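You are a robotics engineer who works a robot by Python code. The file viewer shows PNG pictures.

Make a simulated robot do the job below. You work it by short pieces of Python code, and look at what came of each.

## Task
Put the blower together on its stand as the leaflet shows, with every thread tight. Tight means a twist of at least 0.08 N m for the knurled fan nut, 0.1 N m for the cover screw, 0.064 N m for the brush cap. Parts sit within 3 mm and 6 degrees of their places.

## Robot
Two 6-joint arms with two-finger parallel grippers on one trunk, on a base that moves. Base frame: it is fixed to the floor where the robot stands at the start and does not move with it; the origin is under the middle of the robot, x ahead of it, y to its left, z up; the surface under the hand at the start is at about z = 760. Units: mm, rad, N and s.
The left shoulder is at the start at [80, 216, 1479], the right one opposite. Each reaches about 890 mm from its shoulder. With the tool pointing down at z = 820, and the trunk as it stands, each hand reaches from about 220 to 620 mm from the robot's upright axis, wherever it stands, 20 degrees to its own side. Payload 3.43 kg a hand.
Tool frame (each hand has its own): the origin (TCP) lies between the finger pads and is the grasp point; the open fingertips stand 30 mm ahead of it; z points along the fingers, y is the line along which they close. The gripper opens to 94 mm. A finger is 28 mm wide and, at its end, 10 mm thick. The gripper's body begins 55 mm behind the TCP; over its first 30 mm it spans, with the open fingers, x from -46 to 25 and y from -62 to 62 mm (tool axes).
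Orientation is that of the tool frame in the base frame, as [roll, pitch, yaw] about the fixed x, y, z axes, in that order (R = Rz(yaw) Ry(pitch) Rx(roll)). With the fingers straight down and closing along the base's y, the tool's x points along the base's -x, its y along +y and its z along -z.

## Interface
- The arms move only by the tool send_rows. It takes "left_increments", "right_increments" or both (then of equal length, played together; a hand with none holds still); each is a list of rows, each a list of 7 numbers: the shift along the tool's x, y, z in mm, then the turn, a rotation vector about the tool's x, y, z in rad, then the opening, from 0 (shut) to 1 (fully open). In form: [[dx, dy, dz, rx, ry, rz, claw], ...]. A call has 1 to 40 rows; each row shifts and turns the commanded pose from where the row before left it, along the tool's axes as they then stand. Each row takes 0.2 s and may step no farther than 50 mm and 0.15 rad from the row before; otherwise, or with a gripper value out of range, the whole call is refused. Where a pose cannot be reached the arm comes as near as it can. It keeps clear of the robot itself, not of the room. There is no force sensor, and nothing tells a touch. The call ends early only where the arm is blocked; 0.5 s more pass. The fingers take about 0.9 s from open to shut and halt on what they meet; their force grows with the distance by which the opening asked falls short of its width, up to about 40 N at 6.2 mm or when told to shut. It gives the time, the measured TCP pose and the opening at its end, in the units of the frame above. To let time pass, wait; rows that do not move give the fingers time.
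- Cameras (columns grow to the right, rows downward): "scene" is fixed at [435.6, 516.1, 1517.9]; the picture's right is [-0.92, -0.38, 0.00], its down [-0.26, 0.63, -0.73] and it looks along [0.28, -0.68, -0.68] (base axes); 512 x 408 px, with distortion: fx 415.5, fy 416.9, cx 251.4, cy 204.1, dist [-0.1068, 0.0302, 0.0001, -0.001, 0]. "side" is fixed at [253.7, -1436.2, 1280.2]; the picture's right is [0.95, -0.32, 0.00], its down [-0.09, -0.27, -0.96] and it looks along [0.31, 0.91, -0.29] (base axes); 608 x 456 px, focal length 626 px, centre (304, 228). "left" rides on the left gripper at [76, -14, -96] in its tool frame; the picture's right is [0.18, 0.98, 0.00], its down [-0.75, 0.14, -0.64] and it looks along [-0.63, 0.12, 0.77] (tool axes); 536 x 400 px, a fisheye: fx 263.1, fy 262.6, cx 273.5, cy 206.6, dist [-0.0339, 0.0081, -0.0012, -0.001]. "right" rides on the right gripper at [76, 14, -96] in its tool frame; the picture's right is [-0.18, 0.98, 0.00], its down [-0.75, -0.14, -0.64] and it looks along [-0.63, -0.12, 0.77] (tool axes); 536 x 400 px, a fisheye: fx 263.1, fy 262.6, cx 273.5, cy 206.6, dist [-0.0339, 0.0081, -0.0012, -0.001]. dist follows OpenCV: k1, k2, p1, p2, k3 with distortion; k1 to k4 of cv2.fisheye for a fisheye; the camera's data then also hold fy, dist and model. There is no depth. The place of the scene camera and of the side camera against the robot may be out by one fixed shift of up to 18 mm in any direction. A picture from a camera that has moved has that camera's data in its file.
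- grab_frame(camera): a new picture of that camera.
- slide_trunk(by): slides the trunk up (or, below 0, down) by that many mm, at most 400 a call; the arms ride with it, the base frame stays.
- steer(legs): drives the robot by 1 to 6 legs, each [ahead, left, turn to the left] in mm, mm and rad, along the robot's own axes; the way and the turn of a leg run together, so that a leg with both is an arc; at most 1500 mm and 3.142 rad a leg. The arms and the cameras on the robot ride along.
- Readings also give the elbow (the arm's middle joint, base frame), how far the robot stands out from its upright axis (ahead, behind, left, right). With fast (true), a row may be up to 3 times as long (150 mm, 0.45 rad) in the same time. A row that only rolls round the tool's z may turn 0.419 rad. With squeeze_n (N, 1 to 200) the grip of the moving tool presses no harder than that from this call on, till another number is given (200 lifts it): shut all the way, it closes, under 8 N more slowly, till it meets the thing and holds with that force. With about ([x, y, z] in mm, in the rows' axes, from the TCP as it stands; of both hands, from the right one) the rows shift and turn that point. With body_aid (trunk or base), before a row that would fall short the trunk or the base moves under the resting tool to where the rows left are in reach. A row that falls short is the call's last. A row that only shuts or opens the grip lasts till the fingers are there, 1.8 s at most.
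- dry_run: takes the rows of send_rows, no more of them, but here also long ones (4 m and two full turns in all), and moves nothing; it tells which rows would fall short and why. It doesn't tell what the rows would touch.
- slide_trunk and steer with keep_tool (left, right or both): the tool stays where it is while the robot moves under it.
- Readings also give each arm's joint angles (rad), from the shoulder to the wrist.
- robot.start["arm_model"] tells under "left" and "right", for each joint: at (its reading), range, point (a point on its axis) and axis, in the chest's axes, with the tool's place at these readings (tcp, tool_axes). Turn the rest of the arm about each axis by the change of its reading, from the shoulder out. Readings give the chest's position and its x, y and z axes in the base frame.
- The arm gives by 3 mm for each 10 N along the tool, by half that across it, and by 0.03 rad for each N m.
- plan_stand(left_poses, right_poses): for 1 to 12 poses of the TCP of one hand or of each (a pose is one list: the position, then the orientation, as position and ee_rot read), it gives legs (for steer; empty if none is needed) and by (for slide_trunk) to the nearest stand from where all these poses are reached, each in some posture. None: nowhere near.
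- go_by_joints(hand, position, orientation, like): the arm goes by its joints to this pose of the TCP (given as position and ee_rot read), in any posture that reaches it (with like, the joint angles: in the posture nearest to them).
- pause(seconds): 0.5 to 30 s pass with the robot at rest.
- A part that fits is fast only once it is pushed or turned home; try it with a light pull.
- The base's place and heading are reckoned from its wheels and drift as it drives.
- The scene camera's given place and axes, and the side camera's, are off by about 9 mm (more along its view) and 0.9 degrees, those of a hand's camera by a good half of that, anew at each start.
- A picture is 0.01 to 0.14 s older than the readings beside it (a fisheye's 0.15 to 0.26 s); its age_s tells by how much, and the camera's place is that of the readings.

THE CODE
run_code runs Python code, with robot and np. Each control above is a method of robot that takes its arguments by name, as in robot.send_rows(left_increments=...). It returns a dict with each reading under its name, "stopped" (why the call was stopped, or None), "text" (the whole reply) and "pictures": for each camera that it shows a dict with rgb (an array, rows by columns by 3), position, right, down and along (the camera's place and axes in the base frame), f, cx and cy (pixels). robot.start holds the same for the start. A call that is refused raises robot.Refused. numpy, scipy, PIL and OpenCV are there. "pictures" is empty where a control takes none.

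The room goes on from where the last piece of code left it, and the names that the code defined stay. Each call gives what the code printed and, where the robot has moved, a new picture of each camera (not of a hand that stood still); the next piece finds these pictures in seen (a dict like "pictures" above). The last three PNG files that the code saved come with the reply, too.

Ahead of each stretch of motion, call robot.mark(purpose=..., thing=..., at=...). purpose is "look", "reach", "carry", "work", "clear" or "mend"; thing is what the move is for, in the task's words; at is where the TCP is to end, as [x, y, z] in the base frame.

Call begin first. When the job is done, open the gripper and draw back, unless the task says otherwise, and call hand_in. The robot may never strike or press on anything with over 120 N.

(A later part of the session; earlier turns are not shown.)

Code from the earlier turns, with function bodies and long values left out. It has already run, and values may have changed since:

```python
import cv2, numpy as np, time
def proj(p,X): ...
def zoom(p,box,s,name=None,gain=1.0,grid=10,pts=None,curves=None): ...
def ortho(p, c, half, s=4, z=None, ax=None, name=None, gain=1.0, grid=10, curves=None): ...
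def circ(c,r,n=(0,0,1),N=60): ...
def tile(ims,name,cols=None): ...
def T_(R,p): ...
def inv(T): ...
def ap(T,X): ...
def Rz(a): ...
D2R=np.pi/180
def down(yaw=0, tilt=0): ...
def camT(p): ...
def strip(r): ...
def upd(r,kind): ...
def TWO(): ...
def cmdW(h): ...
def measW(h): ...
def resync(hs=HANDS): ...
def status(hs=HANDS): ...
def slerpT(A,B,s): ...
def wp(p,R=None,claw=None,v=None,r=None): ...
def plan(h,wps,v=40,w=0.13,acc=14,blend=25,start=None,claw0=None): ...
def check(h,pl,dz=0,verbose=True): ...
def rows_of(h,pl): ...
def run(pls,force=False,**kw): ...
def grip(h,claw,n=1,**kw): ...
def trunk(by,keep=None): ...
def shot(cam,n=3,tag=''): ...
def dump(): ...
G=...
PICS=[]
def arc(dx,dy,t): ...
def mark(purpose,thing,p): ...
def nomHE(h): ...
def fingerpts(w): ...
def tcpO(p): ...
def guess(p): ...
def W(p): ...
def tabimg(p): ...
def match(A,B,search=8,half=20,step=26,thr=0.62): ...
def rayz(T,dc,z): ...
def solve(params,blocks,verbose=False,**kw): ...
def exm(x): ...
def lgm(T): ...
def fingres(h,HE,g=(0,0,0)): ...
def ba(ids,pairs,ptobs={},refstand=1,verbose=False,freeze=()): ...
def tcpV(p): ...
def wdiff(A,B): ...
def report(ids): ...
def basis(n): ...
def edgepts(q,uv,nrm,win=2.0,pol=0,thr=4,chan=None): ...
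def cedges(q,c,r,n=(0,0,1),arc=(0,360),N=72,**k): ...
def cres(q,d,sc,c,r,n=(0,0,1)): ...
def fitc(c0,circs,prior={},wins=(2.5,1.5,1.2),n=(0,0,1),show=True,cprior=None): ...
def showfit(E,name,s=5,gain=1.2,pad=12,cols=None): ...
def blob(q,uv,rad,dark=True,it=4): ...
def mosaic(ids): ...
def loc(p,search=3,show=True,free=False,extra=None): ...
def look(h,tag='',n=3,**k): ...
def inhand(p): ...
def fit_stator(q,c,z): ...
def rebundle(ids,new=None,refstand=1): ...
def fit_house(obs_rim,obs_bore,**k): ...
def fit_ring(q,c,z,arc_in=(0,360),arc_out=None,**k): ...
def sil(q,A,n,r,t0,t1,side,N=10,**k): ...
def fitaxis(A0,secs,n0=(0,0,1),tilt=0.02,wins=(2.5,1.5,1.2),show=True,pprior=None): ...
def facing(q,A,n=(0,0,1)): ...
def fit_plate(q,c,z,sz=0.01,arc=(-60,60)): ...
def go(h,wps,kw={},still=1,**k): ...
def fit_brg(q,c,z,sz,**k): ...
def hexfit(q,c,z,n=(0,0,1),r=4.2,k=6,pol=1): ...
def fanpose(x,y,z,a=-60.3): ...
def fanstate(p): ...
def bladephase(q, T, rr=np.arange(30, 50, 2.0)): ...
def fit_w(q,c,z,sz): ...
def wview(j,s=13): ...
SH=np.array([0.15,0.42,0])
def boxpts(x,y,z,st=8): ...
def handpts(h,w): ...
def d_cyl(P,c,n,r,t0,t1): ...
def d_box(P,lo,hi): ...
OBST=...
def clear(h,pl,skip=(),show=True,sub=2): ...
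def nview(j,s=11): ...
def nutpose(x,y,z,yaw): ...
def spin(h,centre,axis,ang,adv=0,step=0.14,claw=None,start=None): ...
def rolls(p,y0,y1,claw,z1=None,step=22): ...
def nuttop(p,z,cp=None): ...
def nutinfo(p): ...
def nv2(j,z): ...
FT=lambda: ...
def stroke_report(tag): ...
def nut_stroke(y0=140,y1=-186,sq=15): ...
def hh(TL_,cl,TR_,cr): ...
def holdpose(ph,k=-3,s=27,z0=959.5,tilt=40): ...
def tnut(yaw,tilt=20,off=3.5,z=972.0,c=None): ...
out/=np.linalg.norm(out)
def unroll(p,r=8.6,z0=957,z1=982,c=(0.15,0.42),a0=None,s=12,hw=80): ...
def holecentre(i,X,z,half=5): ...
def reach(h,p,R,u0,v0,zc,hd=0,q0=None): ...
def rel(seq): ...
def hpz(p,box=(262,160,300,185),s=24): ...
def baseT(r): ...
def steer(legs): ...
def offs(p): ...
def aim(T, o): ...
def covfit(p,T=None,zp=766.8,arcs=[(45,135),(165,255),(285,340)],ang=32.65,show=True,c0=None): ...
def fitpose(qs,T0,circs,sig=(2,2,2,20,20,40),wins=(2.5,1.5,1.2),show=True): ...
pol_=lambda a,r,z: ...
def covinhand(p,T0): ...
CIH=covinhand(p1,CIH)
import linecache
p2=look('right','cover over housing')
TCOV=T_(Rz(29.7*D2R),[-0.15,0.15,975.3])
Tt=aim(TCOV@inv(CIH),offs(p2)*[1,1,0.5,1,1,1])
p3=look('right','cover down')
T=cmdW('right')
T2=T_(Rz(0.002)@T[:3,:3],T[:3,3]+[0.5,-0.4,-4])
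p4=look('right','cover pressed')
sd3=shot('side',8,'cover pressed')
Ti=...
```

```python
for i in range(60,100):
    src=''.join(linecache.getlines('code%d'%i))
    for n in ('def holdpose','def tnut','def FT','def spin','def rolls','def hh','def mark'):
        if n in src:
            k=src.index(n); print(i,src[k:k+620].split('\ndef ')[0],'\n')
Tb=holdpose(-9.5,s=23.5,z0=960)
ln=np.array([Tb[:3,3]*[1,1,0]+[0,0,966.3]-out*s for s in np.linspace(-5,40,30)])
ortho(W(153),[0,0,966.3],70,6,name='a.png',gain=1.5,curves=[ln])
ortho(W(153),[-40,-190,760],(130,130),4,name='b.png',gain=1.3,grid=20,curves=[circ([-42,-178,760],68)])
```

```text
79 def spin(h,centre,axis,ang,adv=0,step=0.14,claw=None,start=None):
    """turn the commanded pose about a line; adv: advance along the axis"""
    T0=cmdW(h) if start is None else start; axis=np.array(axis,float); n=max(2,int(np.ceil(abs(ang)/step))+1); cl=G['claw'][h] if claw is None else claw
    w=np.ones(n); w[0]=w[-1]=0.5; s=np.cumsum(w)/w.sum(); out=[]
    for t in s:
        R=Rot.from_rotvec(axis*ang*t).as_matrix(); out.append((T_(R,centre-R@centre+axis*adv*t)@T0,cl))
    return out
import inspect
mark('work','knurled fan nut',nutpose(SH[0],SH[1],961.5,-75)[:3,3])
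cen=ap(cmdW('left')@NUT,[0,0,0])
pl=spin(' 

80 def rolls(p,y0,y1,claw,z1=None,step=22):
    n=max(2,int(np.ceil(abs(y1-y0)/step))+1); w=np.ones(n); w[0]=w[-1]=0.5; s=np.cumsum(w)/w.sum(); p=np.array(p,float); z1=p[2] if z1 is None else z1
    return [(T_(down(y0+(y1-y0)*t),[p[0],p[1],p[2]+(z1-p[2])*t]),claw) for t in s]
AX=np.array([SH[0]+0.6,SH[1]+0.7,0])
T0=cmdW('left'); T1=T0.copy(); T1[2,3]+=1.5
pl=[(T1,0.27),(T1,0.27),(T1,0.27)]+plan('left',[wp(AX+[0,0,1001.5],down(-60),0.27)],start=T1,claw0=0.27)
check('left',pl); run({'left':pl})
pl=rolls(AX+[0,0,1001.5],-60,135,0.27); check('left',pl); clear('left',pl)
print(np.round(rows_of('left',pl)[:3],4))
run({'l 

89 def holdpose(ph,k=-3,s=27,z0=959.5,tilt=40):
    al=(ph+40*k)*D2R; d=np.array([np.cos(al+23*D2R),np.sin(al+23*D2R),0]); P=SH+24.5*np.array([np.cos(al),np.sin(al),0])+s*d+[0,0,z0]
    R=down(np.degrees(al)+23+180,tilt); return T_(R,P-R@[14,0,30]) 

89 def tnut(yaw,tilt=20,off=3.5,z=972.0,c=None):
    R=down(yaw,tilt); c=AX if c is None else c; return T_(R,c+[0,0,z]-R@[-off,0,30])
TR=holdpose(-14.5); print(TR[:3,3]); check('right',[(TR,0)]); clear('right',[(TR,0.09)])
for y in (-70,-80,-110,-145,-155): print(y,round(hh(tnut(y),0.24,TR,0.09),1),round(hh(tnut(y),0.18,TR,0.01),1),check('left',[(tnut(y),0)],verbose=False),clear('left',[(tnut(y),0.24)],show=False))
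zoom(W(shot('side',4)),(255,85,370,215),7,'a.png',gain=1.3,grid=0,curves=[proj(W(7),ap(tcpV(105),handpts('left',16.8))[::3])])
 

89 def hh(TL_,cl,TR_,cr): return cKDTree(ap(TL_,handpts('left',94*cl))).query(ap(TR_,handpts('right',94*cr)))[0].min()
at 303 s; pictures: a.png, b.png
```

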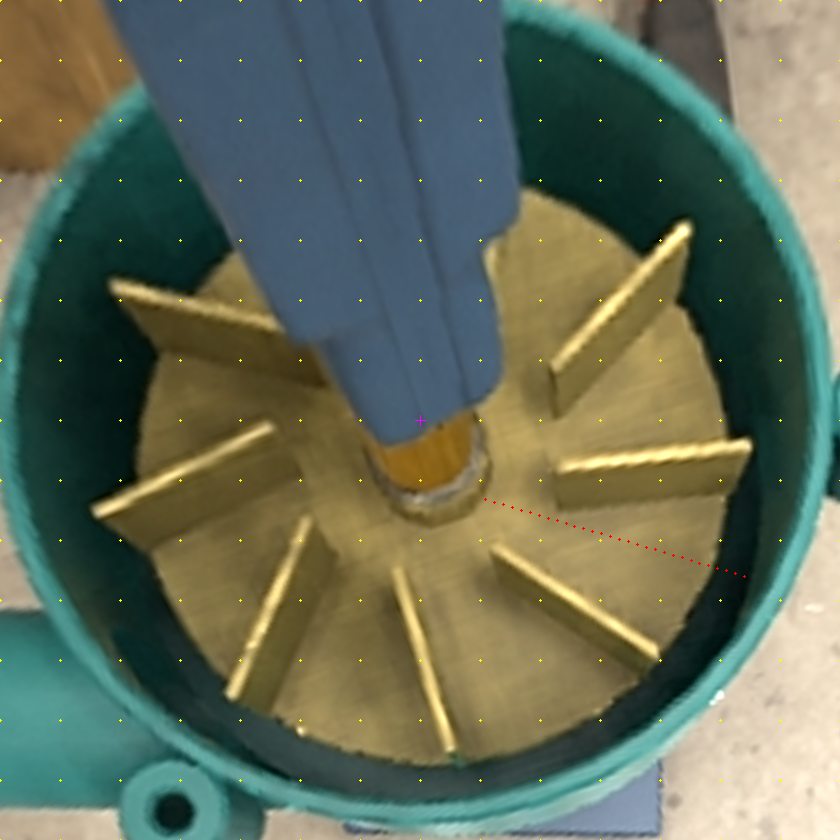

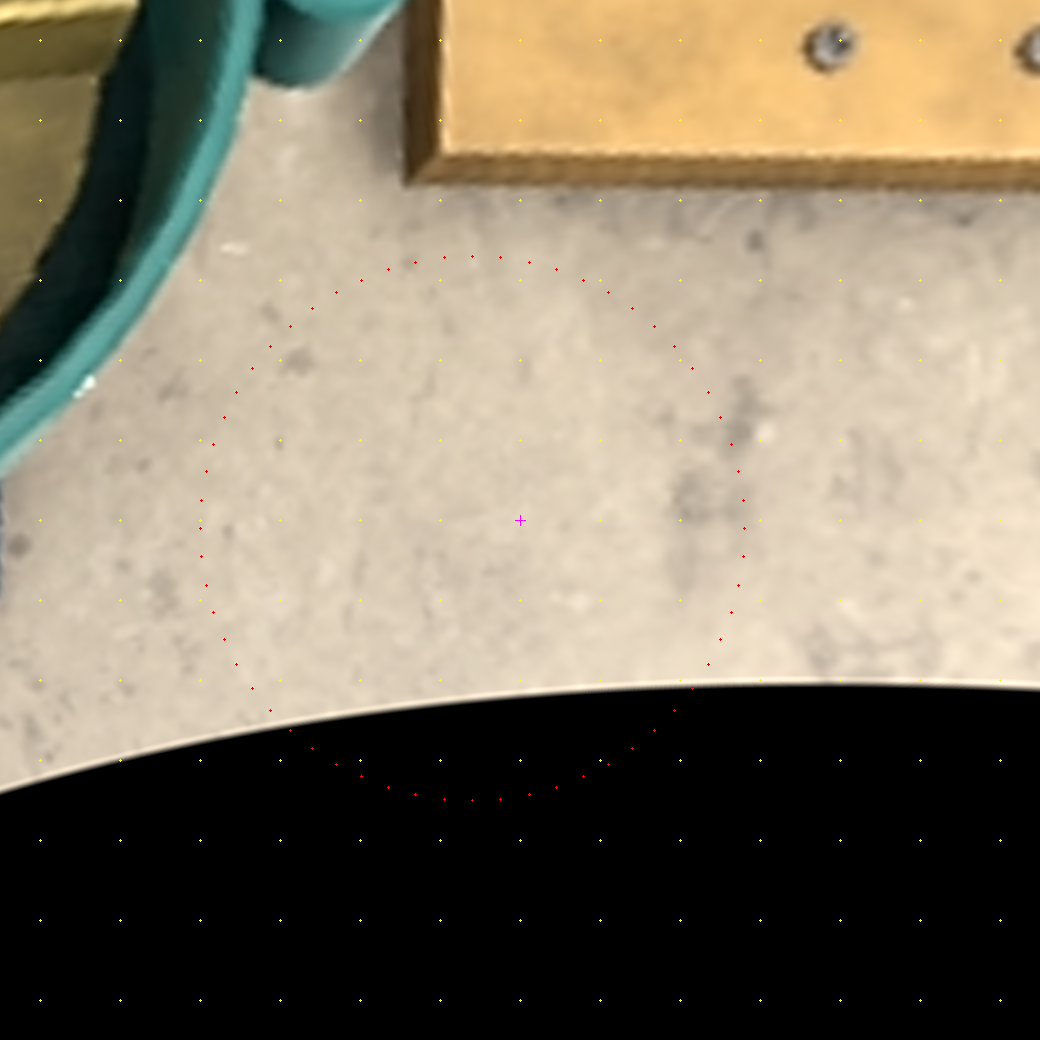

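```python
PH=-28.9
TR=holdpose(PH,s=23.5,z0=960); out=-np.r_[TR[:2,2],0]; out/=np.linalg.norm(out)
print(check('right',[(TR,0.1)]),clear('right',[(TR,0.1)]))
for y in (-80,-95,-125,-150,-165): print(y,round(hh(tnut(y),0.26,TR,0.1),1),reach('left',tnut(y)[:3,3],tnut(y)[:3,:3],-450,-42,1505,q0=[-0.3,0.3,0,1.4,0.3,-1.6,-1.5]))
T=cmdW('right'); PARK=np.array([-42,-180,798.0])
pR=plan('right',[wp(T[:3,3]+[0,0,28],v=12),wp([-42,-180,1028]),wp(PARK+[0,0,14]),wp(PARK,v=5)],v=40,blend=20)
print(check('right',pR)); clear('right',pR)
def covclear(pl):
    P0=np.vstack([circ([0,0,-6.3],68,N=60)]+[circ(pol_(a,76,-3),8.5,N=12) for a in (0,120,240)]); o={}
    for j,(T,c) in enumerate(pl):
        P=ap(T@CIH,P0)
        for k in ('volute','bosses','outlet','stand','block'):
            o.setdefault(k,[]).append(round(float(OBST[k](P).min())))
    return o
print(covclear(pR))
```

```text
right rows 1 worst margin,joint,row (np.float64(0.651), 3, 0) err 0.0 end q [-0.42 -0.21  0.    1.91  0.37 -1.1  -0.59]
right clearance {'volute': (2.1, 0), 'bosses': (26.1, 0), 'barrel': (37.0, 0)}
True {'volute': (2.1, 0), 'bosses': (26.1, 0), 'barrel': (37.0, 0)}
-80 5.1 (np.float64(0.0), 0.33, 5, array([-0.25,  0.04,  0.  ,  1.79,  0.32, -1.68, -1.09]))
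-95 6.6 (np.float64(0.0), 0.25, 5, array([-0.23,  0.1 ,  0.  ,  1.72,  0.35, -1.76, -1.35]))
-125 16.2 (np.float64(0.0), 0.11, 5, array([-0.24,  0.22,  0.  ,  1.57,  0.34, -1.9 , -1.85]))
-150 12.5 (np.float64(0.0), 0.02, 5, array([-0.29,  0.3 ,  0.  ,  1.45,  0.27, -1.98, -2.25]))
-165 7.9 (np.float64(0.0), -0.01, 5, array([-0.32,  0.35,  0.  ,  1.39,  0.21, -2.02, -2.49]))
right rows 18 worst margin,joint,row (np.float64(0.041), 5, 7) err 0.0 end q [-0.24  0.04  0.    1.18 -0.   -1.22 -0.28]
True
right clearance {'volute': (28.0, 5), 'bosses': (27.8, 5), 'bench': (7.9, 17)}
{'volute': [-1, 11, 18, 20, 19, 19, 18, 41, 50, 50, 62, 91, 123, 146, 157, 162, 166, 170], 'bosses': [-1, 11, 18, 21, 37, 37, 18, 29, 36, 43, 73, 108, 143, 167, 178, 183, 188, 192], 'outlet': [1, 12, 19, 25, 45, 78, 113, 149, 160, 161, 168, 183, 204, 220, 228, 231, 235, 238], 'stand': [47, 58, 65, 67, 67, 72, 93, 121, 121, 115, 97, 79, 69, 57, 55, 54, 54, 54], 'block': [209, 219, 225, 222, 213, 208, 206, 205, 179, 141, 102, 64, 30, 17, 17, 17, 17, 17]}
at 303 s; pictures: none, as the robot has not moved
```

```python
mark('mend','cover (off again, to tighten the nut at full force)',PARK)
grip('right',0,3,squeeze_n=200)
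TN=tnut(-88,c=np.array([SH[0],SH[1],0])); oL=np.array([-1.6,-0.9,2.0,2,-1,-1]); TNa=aim(TN,oL)
pL=plan('left',[wp([-40,260,1035],down(-40,8),0.5),wp([-10,150,1040],down(-70,15),0.3)],v=25); assert check('left',pL)
pL=[(cmdW('left'),0.8)]*max(0,len(pR)-len(pL))+pL
run({'right':pR,'left':pL}); status(['right']); assert G['r']['right_grip_width']>50
pp=look('right','cover parked',show=False)
grip('right',0.68,1)
oR=np.array([-1.8,0,0.6,0,3,5]); TRa=aim(TR,oR)
pR2=plan('right',[wp(PARK+[0,0,40],claw=0.68,v=25),wp([-60,-150,1000],down(45,25),0.3),wp(TRa[:3,3]+out*22+[0,0,38],TRa[:3,:3],0.12),wp(TRa[:3,3]+out*6+[0,0,17],claw=0.12,v=12)],v=40,blend=25)
pL2=plan('left',[wp(TNa[:3,3]+[0,0,40],TNa[:3,:3],0.27),wp(TNa[:3,3]+[0,0,14],v=12)],v=30)
assert check('right',pR2) and check('left',pL2); clear('right',pR2); clear('left',pL2)
n=max(len(pL2),len(pR2)); dmin=min(hh(pL2[min(i,len(pL2)-1)][0],pL2[min(i,len(pL2)-1)][1],pR2[min(i,len(pR2)-1)][0],pR2[min(i,len(pR2)-1)][1]) for i in range(n)); print('hh',dmin)
```

```text
left rows 14 worst margin,joint,row (np.float64(0.03), 5, 0) err 0.0 end q [ 0.08  0.    0.    1.98  0.27 -1.9  -1.2 ]
right cmd [ -42. -180.  798.] meas-cmd [-0.98 -1.37  1.91] rot(mrad,W) [2.6 4.6 1.2] grip 51.0 q [-0.229, 0.035, 0.0, 1.197, 0.0, -1.234, -0.288]
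t 307.9 chest [-450.7   -40.86 1505.08]
right rows 13 worst margin,joint,row (np.float64(0.475), 3, 7) err 0.0 end q [-0.41 -0.23  0.    1.98  0.37 -1.15 -0.58]
left rows 9 worst margin,joint,row (np.float64(0.105), 5, 0) err 0.0 end q [-0.23  0.08  0.    1.79  0.34 -1.76 -1.22]
right clearance {'bench': (15.0, 0), 'volute': (7.2, 12), 'bosses': (29.2, 12)}
left clearance {'outlet': (35.1, 8), 'volute': (29.3, 8), 'bosses': (38.2, 8)}
hh 11.093782216111812
at 309 s; pictures: scene, right, left, side
```

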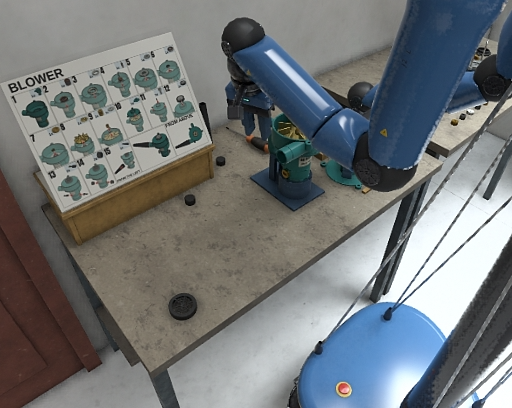

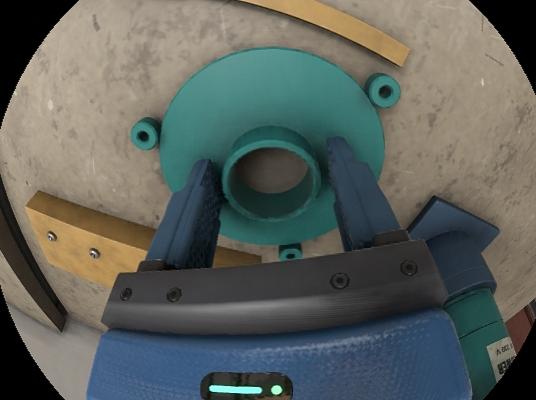

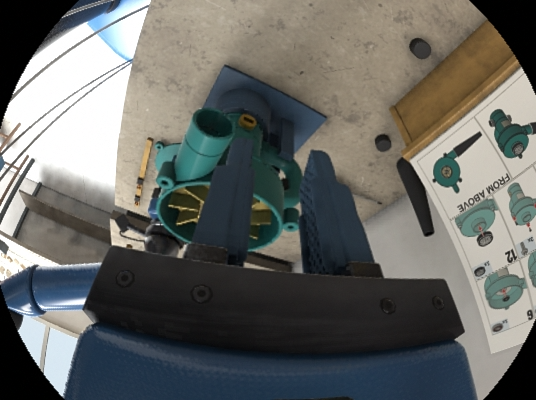

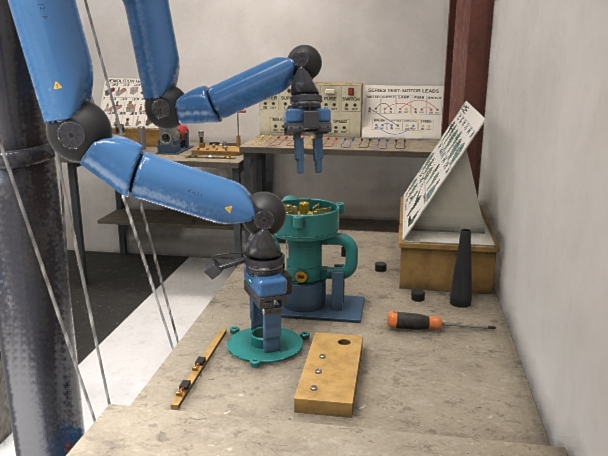

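```python
mark('mend','knurled fan nut and fan blade',TNa[:3,3])
n=max(len(pL2),len(pR2))
run({'left':pL2+[pL2[-1]]*(n+2-len(pL2)),'right':pR2+[pR2[-1]]*(n+2-len(pR2))}); status()
pl_=look('left','pre nut again'); pr=look('right','pre hold again')
al=(PH-120)*D2R; d=np.array([np.cos(al+23*D2R),np.sin(al+23*D2R),0])
bl=np.array([SH+24.5*np.array([np.cos(al),np.sin(al),0])+s*d+[0,0,966.3] for s in np.linspace(0,32,12)])
print(ap(inv(tcpV(pr)),bl)[[0,-1]])
tile([zoom(pr,(190,105,350,215),6,gain=1.5,grid=0,curves=[proj(W(pr),bl)]),ortho(W(pl_),[0,0,966.3],70,5,gain=1.8,curves=[bl])],'a.png')
```

```text
left cmd [   1.28   14.86 1010.99] meas-cmd [-2.1  -0.66  0.5 ] rot(mrad,W) [ 5.5 -3.8  5.9] grip 25.5 q [-0.241, 0.07, 0.0, 1.799, 0.337, -1.754, -1.206]
right cmd [ -41.35  -43.06 1008.38] meas-cmd [-1.73 -2.86  1.33] rot(mrad,W) [ 2.5 -1.4  4.1] grip 11.9 q [-0.4, -0.232, 0.0, 1.988, 0.377, -1.155, -0.595]
t 311.8 chest [-450.74  -41.   1505.08]
pic 169 left n 160 rms 0.17 sd [0.25 0.15 0.13] tcp [  -1.54   14.44 1011.12] vis-meas [-0.7  0.2 -0.4 -3.8 -2.1 -1.5] vis-cmd [-2.8 -0.4  0.1  1.6 -6.   4.4]
pic 170 right n 321 rms 0.12 sd [0.13 0.12 0.08] tcp [ -43.25  -45.16 1009.45] vis-meas [-0.2  0.8 -0.3  2.2  2.2  3.2] vis-cmd [-1.9 -2.1  1.1  4.7  0.8  7.2]
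[[-2.46  1.01 58.67]
 [21.94  1.08 37.97]]
at 312 s; pictures: scene, right, left, side, a.png
```

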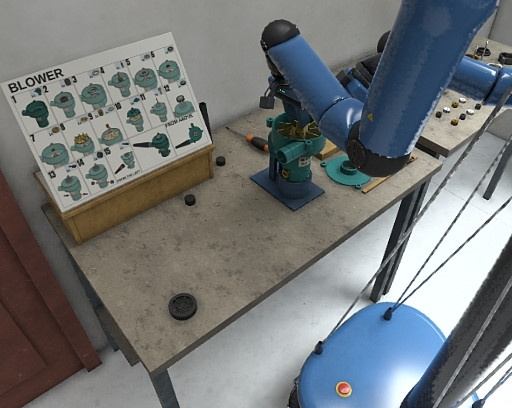

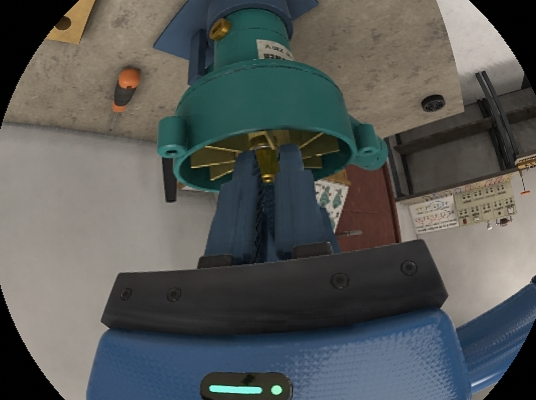

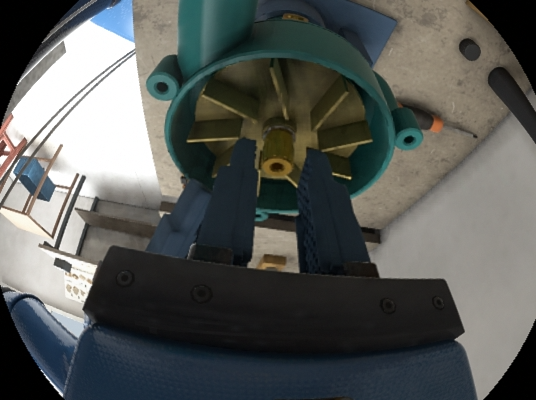

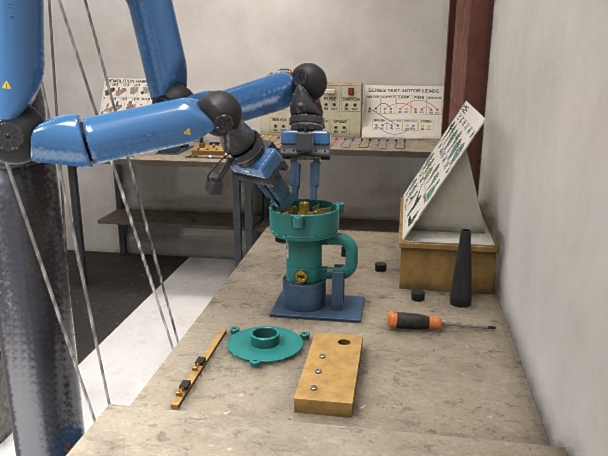

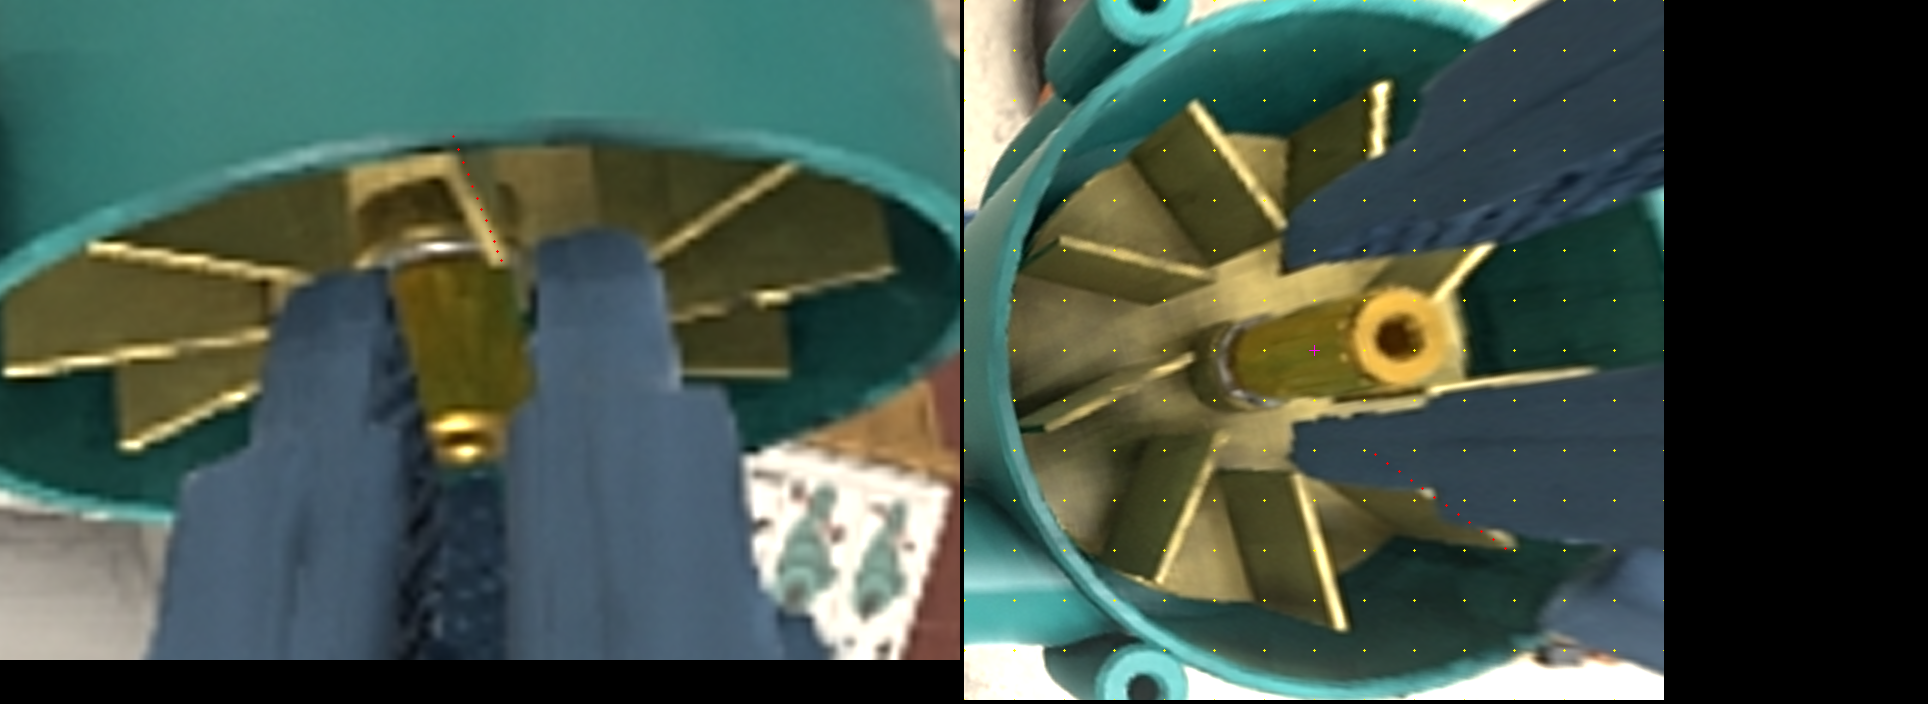

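```python
oL=np.array([-2.3,-0.4,0.3,1.5,-3,2]); TNa=aim(TN,oL); TRa=aim(TR,np.array([-1.9,-1.6,0.6,3,1.5,6]))
AX=np.array([SH[0],SH[1],0])-oL[:3]*[1,1,0]
pL=plan('left',[wp(TNa[:3,3],TNa[:3,:3],v=7)]); pR=plan('right',[wp(TRa[:3,3],TRa[:3,:3],v=8)])
run({'left':pL,'right':pR})
mark('work','knurled fan nut (tighten while the fan is held)',TNa[:3,3])
run({'left':[(cmdW('left'),0)],'right':[(cmdW('right'),0)]},force=True,squeeze_n=200)
run({'left':[(cmdW('left'),0)]*2,'right':[(cmdW('right'),0)]*2},force=True); status()
seq=[(look('left','wind 0',n=6),look('right','wind 0',n=6))]
for a in (-6,-10):
    fw=spin('left',AX,(0,0,1),a*D2R,claw=0)
    run({'left':fw+[fw[-1]]*2})
    seq.append((look('left','wind',n=6,show=False),look('right','wind',n=6,show=False))); rel(seq)
tile([zoom(s[1],(170,135,340,215),3.8,gain=1.6,grid=0) for s in seq]+[zoom(s[0],(250,135,310,205),8,gain=2,grid=0) for s in seq],'a.png',3)
```

```text
left cmd [  1.98  14.36 998.69] meas-cmd [-1.8  -0.56  0.4 ] rot(mrad,W) [-1.2 -2.1  1.5] grip 15.9 q [-0.237, 0.068, 0.0, 1.759, 0.34, -1.721, -1.227]
right cmd [-37.73 -36.6  991.38] meas-cmd [-0.63 -2.8   1.43] rot(mrad,W) [0.9 2.6 8.5] grip 0.8 q [-0.415, -0.213, 0.0, 1.92, 0.372, -1.115, -0.597]
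t 314.0 chest [-450.79  -40.91 1505.08]
pic 171 left n 151 rms 0.14 sd [0.24 0.15 0.13] tcp [ -0.87  14.3  998.47] vis-meas [-1.   0.5 -0.6 -2.2 -1.5 -0.1] vis-cmd [-2.9 -0.1 -0.2 -3.4 -3.7  1.3]
pic 172 right n 315 rms 0.14 sd [0.12 0.11 0.07] tcp [-39.55 -38.18 992.35] vis-meas [-1.2  1.2 -0.5  1.2  2.5  1.3] vis-cmd [-1.8 -1.6  1.   2.   5.1  9.7]
left lag [ 0.69 -0.62 -0.02  1.44 -0.26  1.21] right [ 0.35  0.03  0.08 -0.03  0.64 -1.51] tool y -0.26 grip 15.9 148
left lag [ 0.53 -1.04  0.13 -1.29 -1.14  3.87] right [ 0.13  0.05  0.    1.13  1.49 -3.3 ] tool y -0.08 grip 15.9 138
at 316 s; pictures: scene, right, left, side, a.png
```

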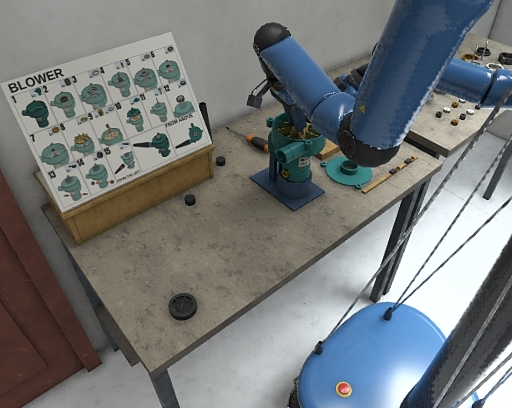

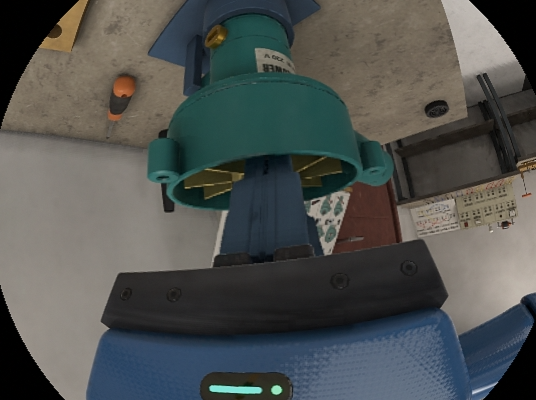

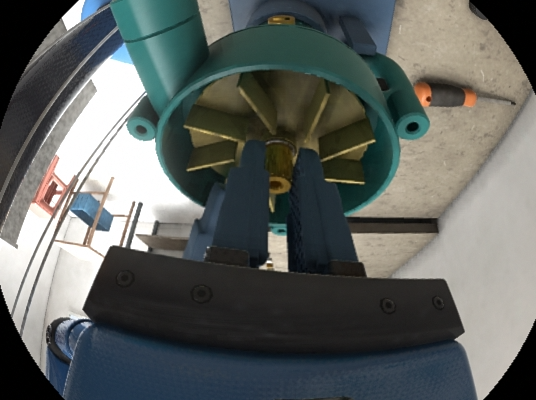

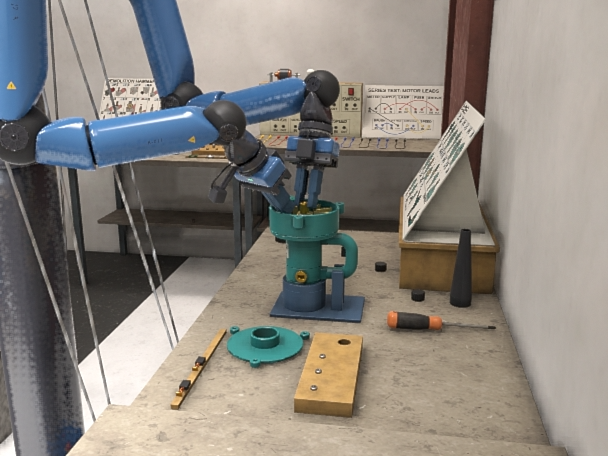

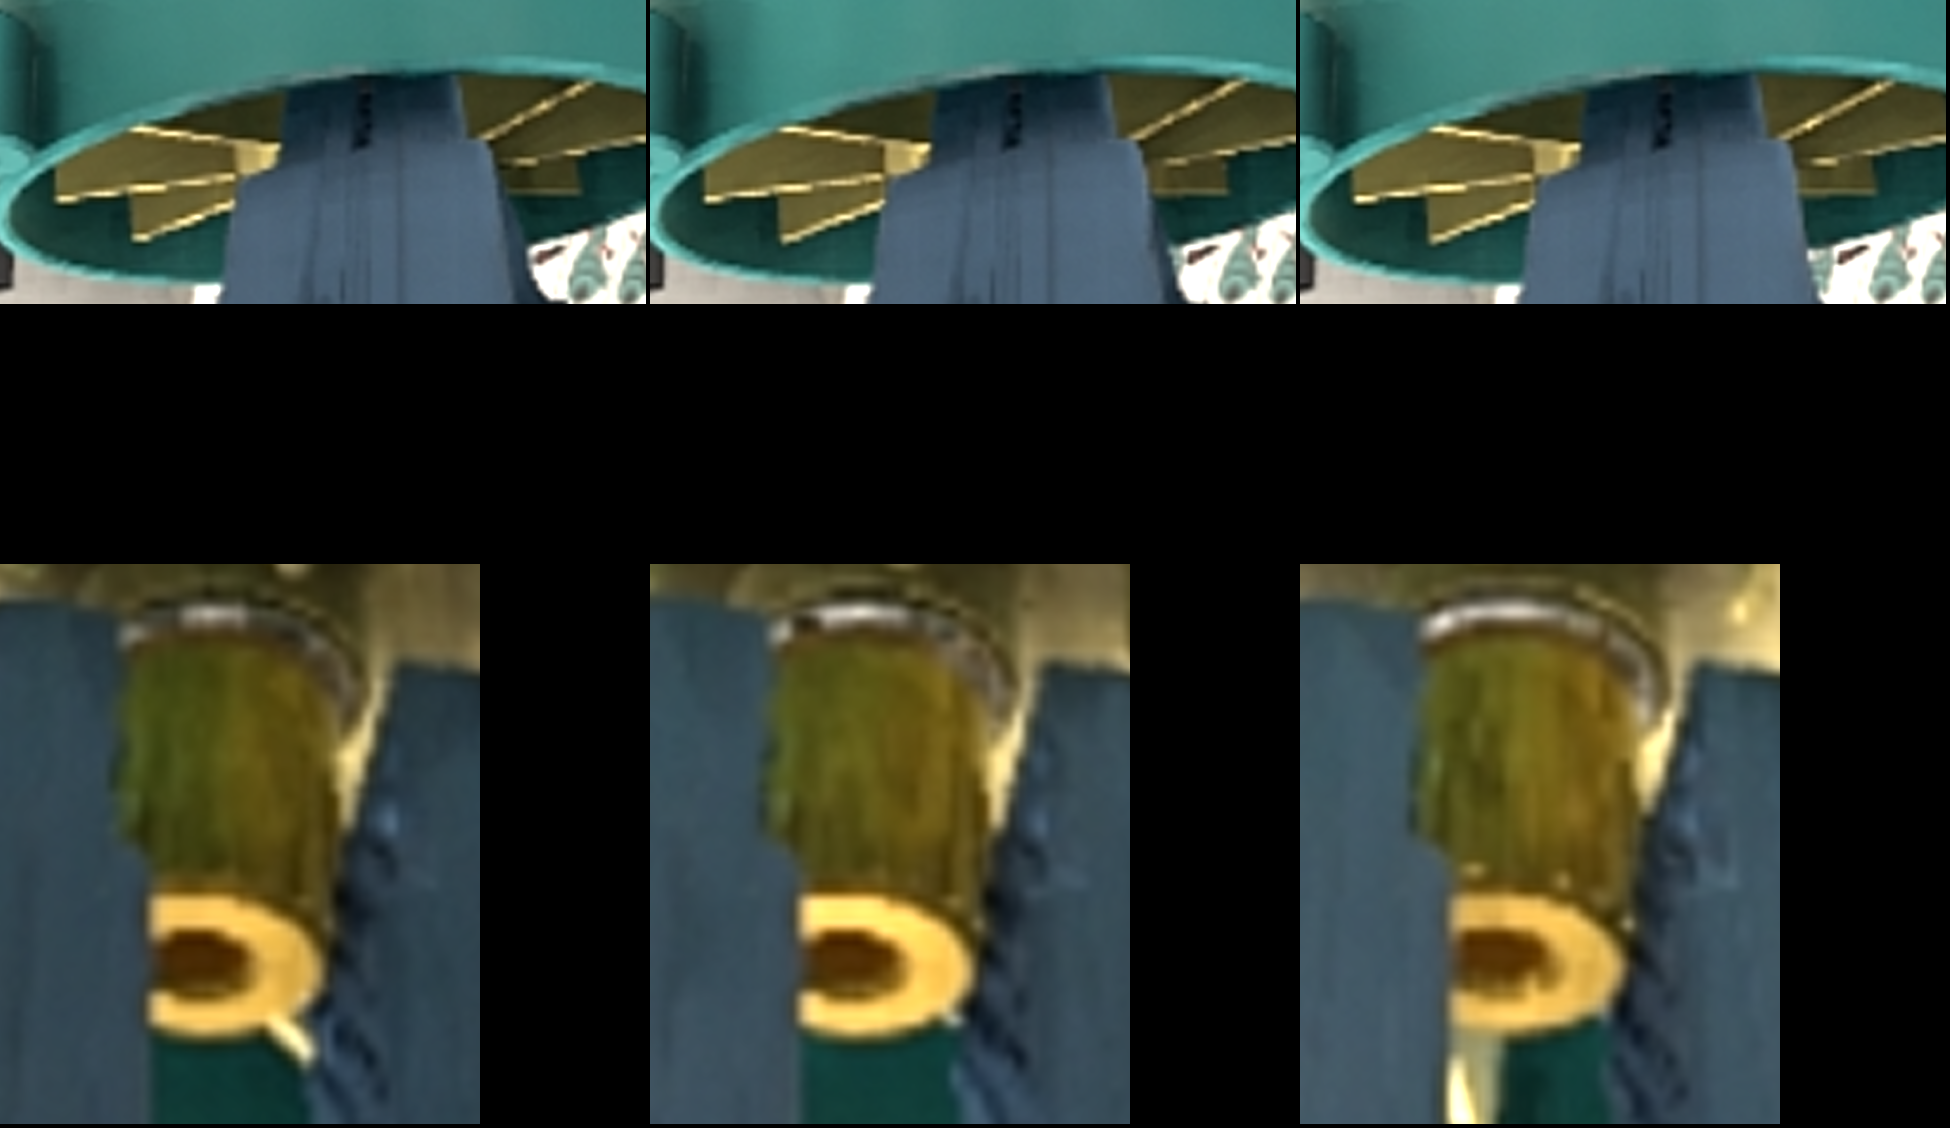

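```python
for a in (-14,-14,-13):
    fw=spin('left',AX,(0,0,1),a*D2R,claw=0)
    run({'left':fw+[fw[-1]]*2})
    seq.append((look('left','wind',n=6,show=False),look('right','wind',n=6,show=False))); rel(seq)
    dl=offs(seq[-1][0])-offs(seq[0][0]); dr=wdiff(tcpV(seq[-1][1]),tcpV(seq[0][1]))
    if dl[5]-dr[5]>17: break
status()
tile([zoom(s[1],(170,135,340,215),3.8,gain=1.6,grid=0) for s in seq],'a.png',3)
```

```text
left lag [ 1.15 -0.8   0.25  2.86  4.76 -0.33] right [ 0.21  0.03  0.    1.24  0.77 -3.69] tool y -0.15 grip 15.9 143
left lag [ 0.98 -0.43  0.6   0.52  3.46 -4.09] right [ 0.31 -0.25  0.05  0.36  0.66  0.24] tool y -0.40 grip 15.9 107
left lag [ 1.11 -0.53  0.68  1.42  5.52 -0.71] right [ 0.47 -0.15  0.08  0.01  0.43 -0.47] tool y -0.47 grip 15.9 105
left cmd [ 13.55   8.59 998.69] meas-cmd [-0.84 -0.64  0.61] rot(mrad,W) [ 1.  -2.4  1.6] grip 15.9 q [-0.279, 0.288, 0.0, 1.471, 0.291, -1.97, -2.164]
right cmd [-37.73 -36.6  991.38] meas-cmd [-0.23 -2.93  1.43] rot(mrad,W) [0.1 5.  8.7] grip 0.8 q [-0.415, -0.213, 0.0, 1.922, 0.372, -1.115, -0.595]
t 319.7 chest [-450.3   -40.99 1504.98]
at 320 s; pictures: scene, left, side, a.png
```

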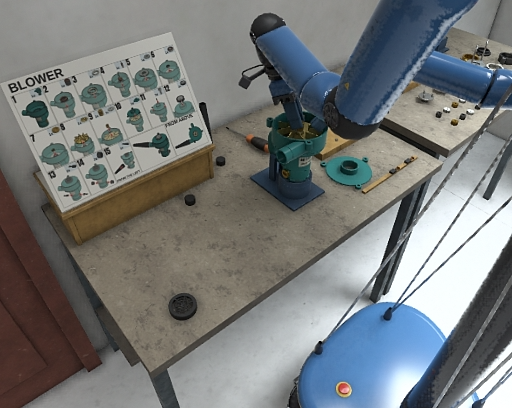

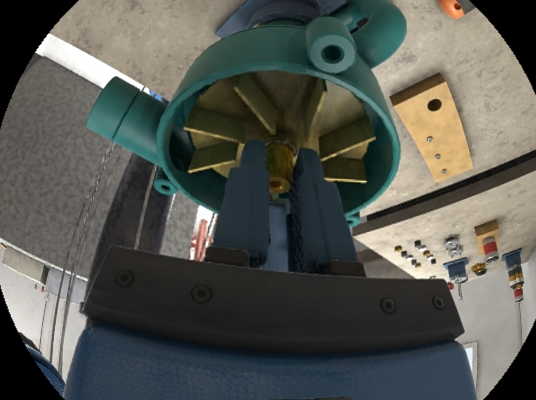

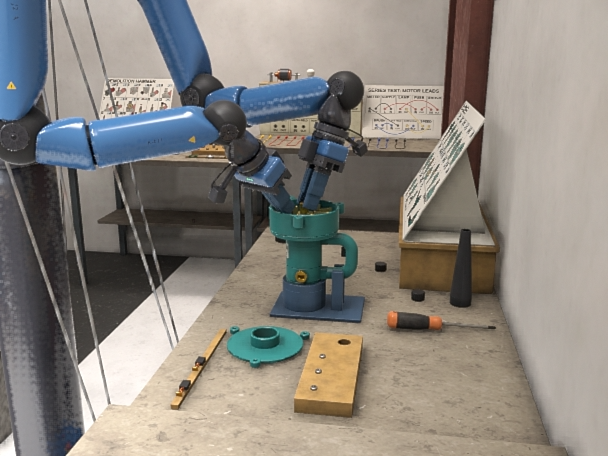

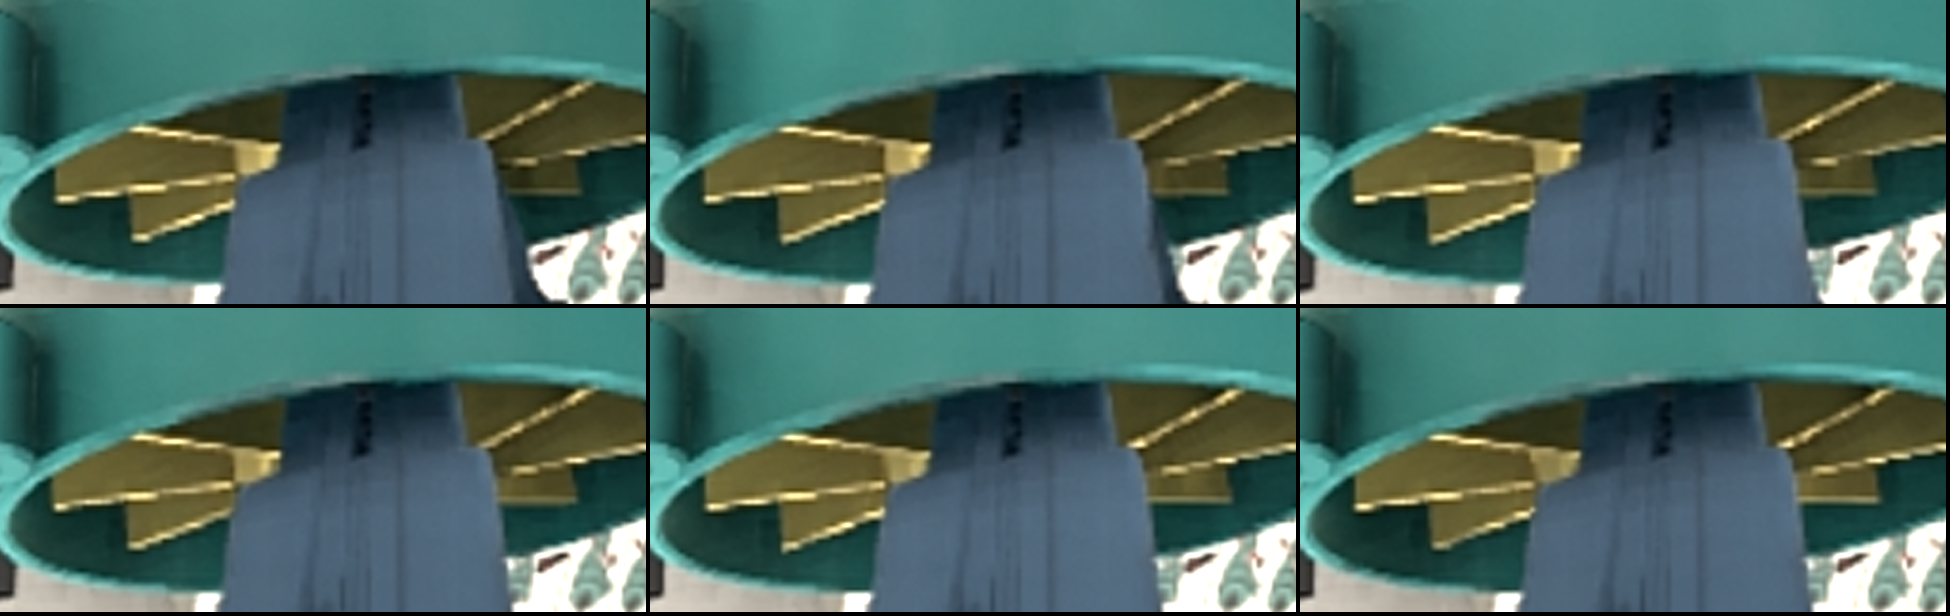

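```python
def nutgap(p,show=False):
    q=W(p); v=q['position'][:2]-SH[:2]; am=np.degrees(np.arctan2(v[1],v[0]))
    C,cc,E=fitc(SH[:2],{'top':dict(z=980.3,r=7.3,sz=3,sr=0.001,obs=[(q,[(am+140,am+235)],-1,(0.6,0.3,0.1))]),
       'wash':dict(z=958.3,r=10.0,sz=3,sr=0.001,obs=[(q,[(am-35,am+35)],-1,(0,0,1))]),
       'hub':dict(z=950,r=10.6,sz=3,sr=0.001,obs=[])},wins=(2.5,1.5,1.2),show=False,cprior=0.001)
    return round(cc['top'][0],2),round(cc['wash'][0],2),round(cc['top'][0]-cc['wash'][0],2),E
Es=[]
for i in [104,105,107,109,111,113,115,117,120,125,127,133,136,144,148,169,171]+[s[0]['id'] for s in seq[1:]]:
    a=nutgap(PICS[i]); print(i,PICS[i]['tag'],a[:3]); 
    if i in (113,117,148,171,seq[-1][0]['id'],169): Es+=a[3]
showfit(Es,'a.png',s=10,gain=2,cols=3)
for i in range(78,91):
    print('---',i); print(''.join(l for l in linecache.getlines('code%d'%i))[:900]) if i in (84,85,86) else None
```

```text
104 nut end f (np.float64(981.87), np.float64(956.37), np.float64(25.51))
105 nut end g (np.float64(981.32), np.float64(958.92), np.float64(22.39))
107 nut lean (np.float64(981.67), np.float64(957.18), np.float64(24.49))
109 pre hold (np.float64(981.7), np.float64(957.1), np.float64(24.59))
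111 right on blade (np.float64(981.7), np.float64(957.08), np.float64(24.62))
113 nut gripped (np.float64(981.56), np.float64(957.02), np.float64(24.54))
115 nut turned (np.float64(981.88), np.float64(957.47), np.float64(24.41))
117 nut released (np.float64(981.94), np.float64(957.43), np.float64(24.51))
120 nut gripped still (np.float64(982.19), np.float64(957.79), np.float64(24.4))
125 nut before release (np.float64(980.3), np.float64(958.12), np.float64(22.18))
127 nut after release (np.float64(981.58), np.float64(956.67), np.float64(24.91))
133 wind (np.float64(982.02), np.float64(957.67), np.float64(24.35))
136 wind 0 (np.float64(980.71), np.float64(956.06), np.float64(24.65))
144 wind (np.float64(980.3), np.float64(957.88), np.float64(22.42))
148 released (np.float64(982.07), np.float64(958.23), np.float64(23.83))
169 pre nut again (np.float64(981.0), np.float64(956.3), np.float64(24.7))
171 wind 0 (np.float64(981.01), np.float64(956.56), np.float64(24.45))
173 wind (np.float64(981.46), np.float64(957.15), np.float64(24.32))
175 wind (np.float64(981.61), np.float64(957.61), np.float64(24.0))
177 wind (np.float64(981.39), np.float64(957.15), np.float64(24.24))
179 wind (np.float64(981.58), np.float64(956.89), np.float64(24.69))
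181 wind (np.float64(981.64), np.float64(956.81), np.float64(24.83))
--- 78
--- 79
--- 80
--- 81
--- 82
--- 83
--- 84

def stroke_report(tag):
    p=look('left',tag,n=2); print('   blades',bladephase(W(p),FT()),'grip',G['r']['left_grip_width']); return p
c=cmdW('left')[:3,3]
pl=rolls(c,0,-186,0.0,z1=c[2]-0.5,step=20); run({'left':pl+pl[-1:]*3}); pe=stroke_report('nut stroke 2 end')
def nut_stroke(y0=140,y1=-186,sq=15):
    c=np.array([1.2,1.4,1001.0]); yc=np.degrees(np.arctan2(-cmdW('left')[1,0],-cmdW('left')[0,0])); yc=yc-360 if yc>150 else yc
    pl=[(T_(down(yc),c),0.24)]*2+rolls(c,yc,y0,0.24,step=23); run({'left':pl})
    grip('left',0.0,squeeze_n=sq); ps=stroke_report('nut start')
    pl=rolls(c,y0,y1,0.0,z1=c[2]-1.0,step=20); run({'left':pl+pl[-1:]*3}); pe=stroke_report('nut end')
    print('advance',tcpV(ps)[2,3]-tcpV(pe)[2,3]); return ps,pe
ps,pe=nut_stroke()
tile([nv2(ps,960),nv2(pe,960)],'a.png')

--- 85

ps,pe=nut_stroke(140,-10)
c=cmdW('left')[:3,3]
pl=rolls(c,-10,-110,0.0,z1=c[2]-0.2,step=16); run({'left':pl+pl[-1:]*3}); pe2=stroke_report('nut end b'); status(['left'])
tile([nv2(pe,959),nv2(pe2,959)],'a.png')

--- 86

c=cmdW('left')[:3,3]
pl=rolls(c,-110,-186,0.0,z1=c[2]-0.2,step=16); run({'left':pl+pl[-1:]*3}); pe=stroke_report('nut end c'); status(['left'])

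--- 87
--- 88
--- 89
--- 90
at 320 s; pictures: a.png
```

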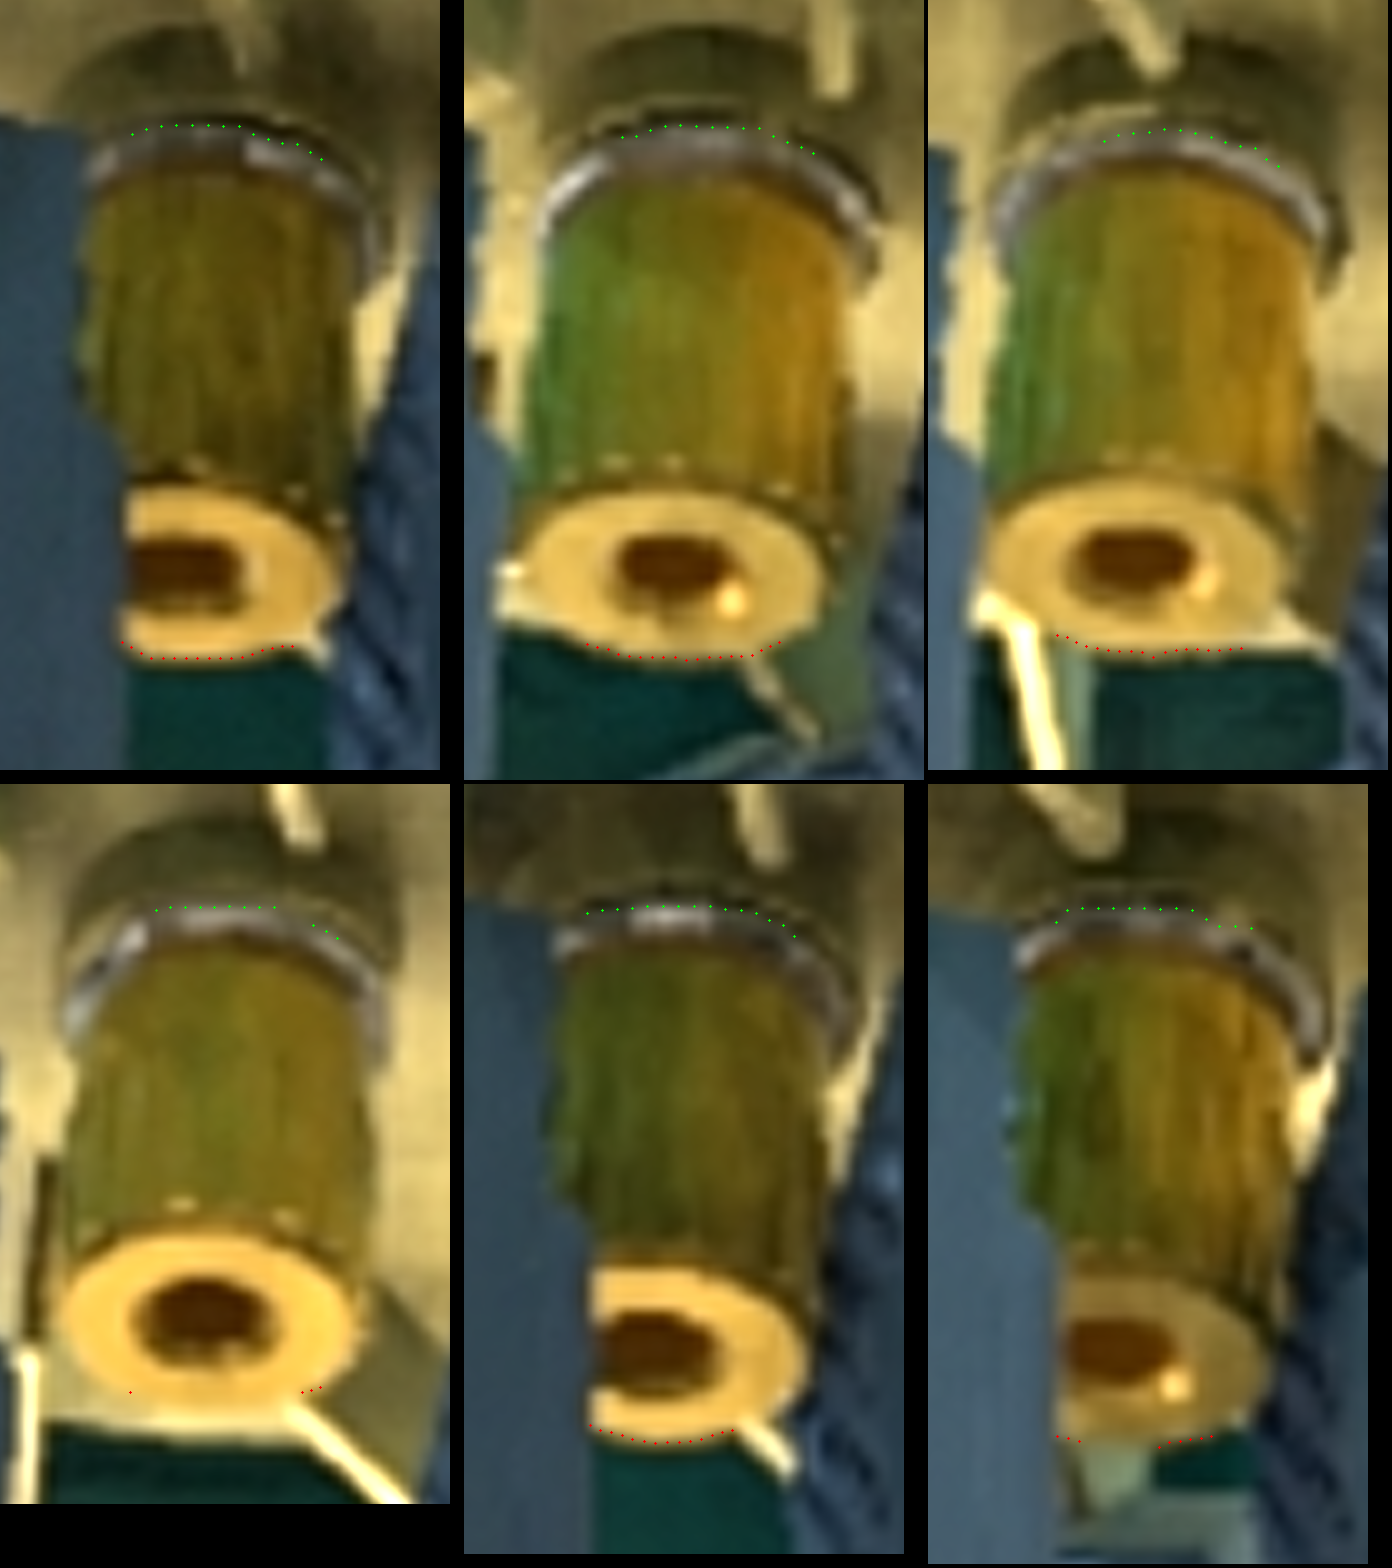

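```python
def nstroke(a=64):
    grip('left',0.25,1)
    run({'left':spin('left',AX,(0,0,1),a*D2R,claw=0.25,step=0.148)})
    grip('left',0,1); w0=G['r']['left_grip_width']
    fw=spin('left',AX,(0,0,1),-a*D2R,claw=0,step=0.148)
    run({'left':fw+[fw[-1]]*2})
    seq.append((look('left','wind',n=6,show=False),look('right','wind',n=6,show=False))); print('w0',w0,end=' '); rel(seq)
    print('   gap',nutgap(seq[-1][0])[:3])
    dl=offs(seq[-1][0])-offs(seq[0][0]); dr=wdiff(tcpV(seq[-1][1]),tcpV(seq[0][1]))
    return dl[5]-dr[5]>14 or abs(G['r']['left_grip_width']-w0)>0.25
print(hh(spin('left',AX,(0,0,1),64*D2R)[-1][0],0.25,cmdW('right'),0.01))
mark('work','knurled fan nut (tighten while the fan is held)',cmdW('left')[:3,3])
for k in range(3):
    if nstroke(): break
tile([zoom(s[0],(250,125,310,205),8,gain=2,grid=0) for s in seq[5:]],'a.png',4)
```

```text
2.8137521280782885
w0 16.7 left lag [ 1.36 -0.27  1.61 -0.11  6.17  2.81] right [ 0.1  -0.35  0.19 -0.06 -0.31 -0.7 ] tool y -0.29 grip 16.7 105
   gap (np.float64(982.02), np.float64(957.37), np.float64(24.65))
w0 17.0 left lag [ 1.62 -0.11  0.78  2.81  7.26 -3.52] right [-0.06  0.2   0.16  1.45  1.07 -2.56] tool y 0.17 grip 16.2 105
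   gap (np.float64(978.94), np.float64(957.45), np.float64(21.49))
at 332 s; pictures: scene, side, a.png
```

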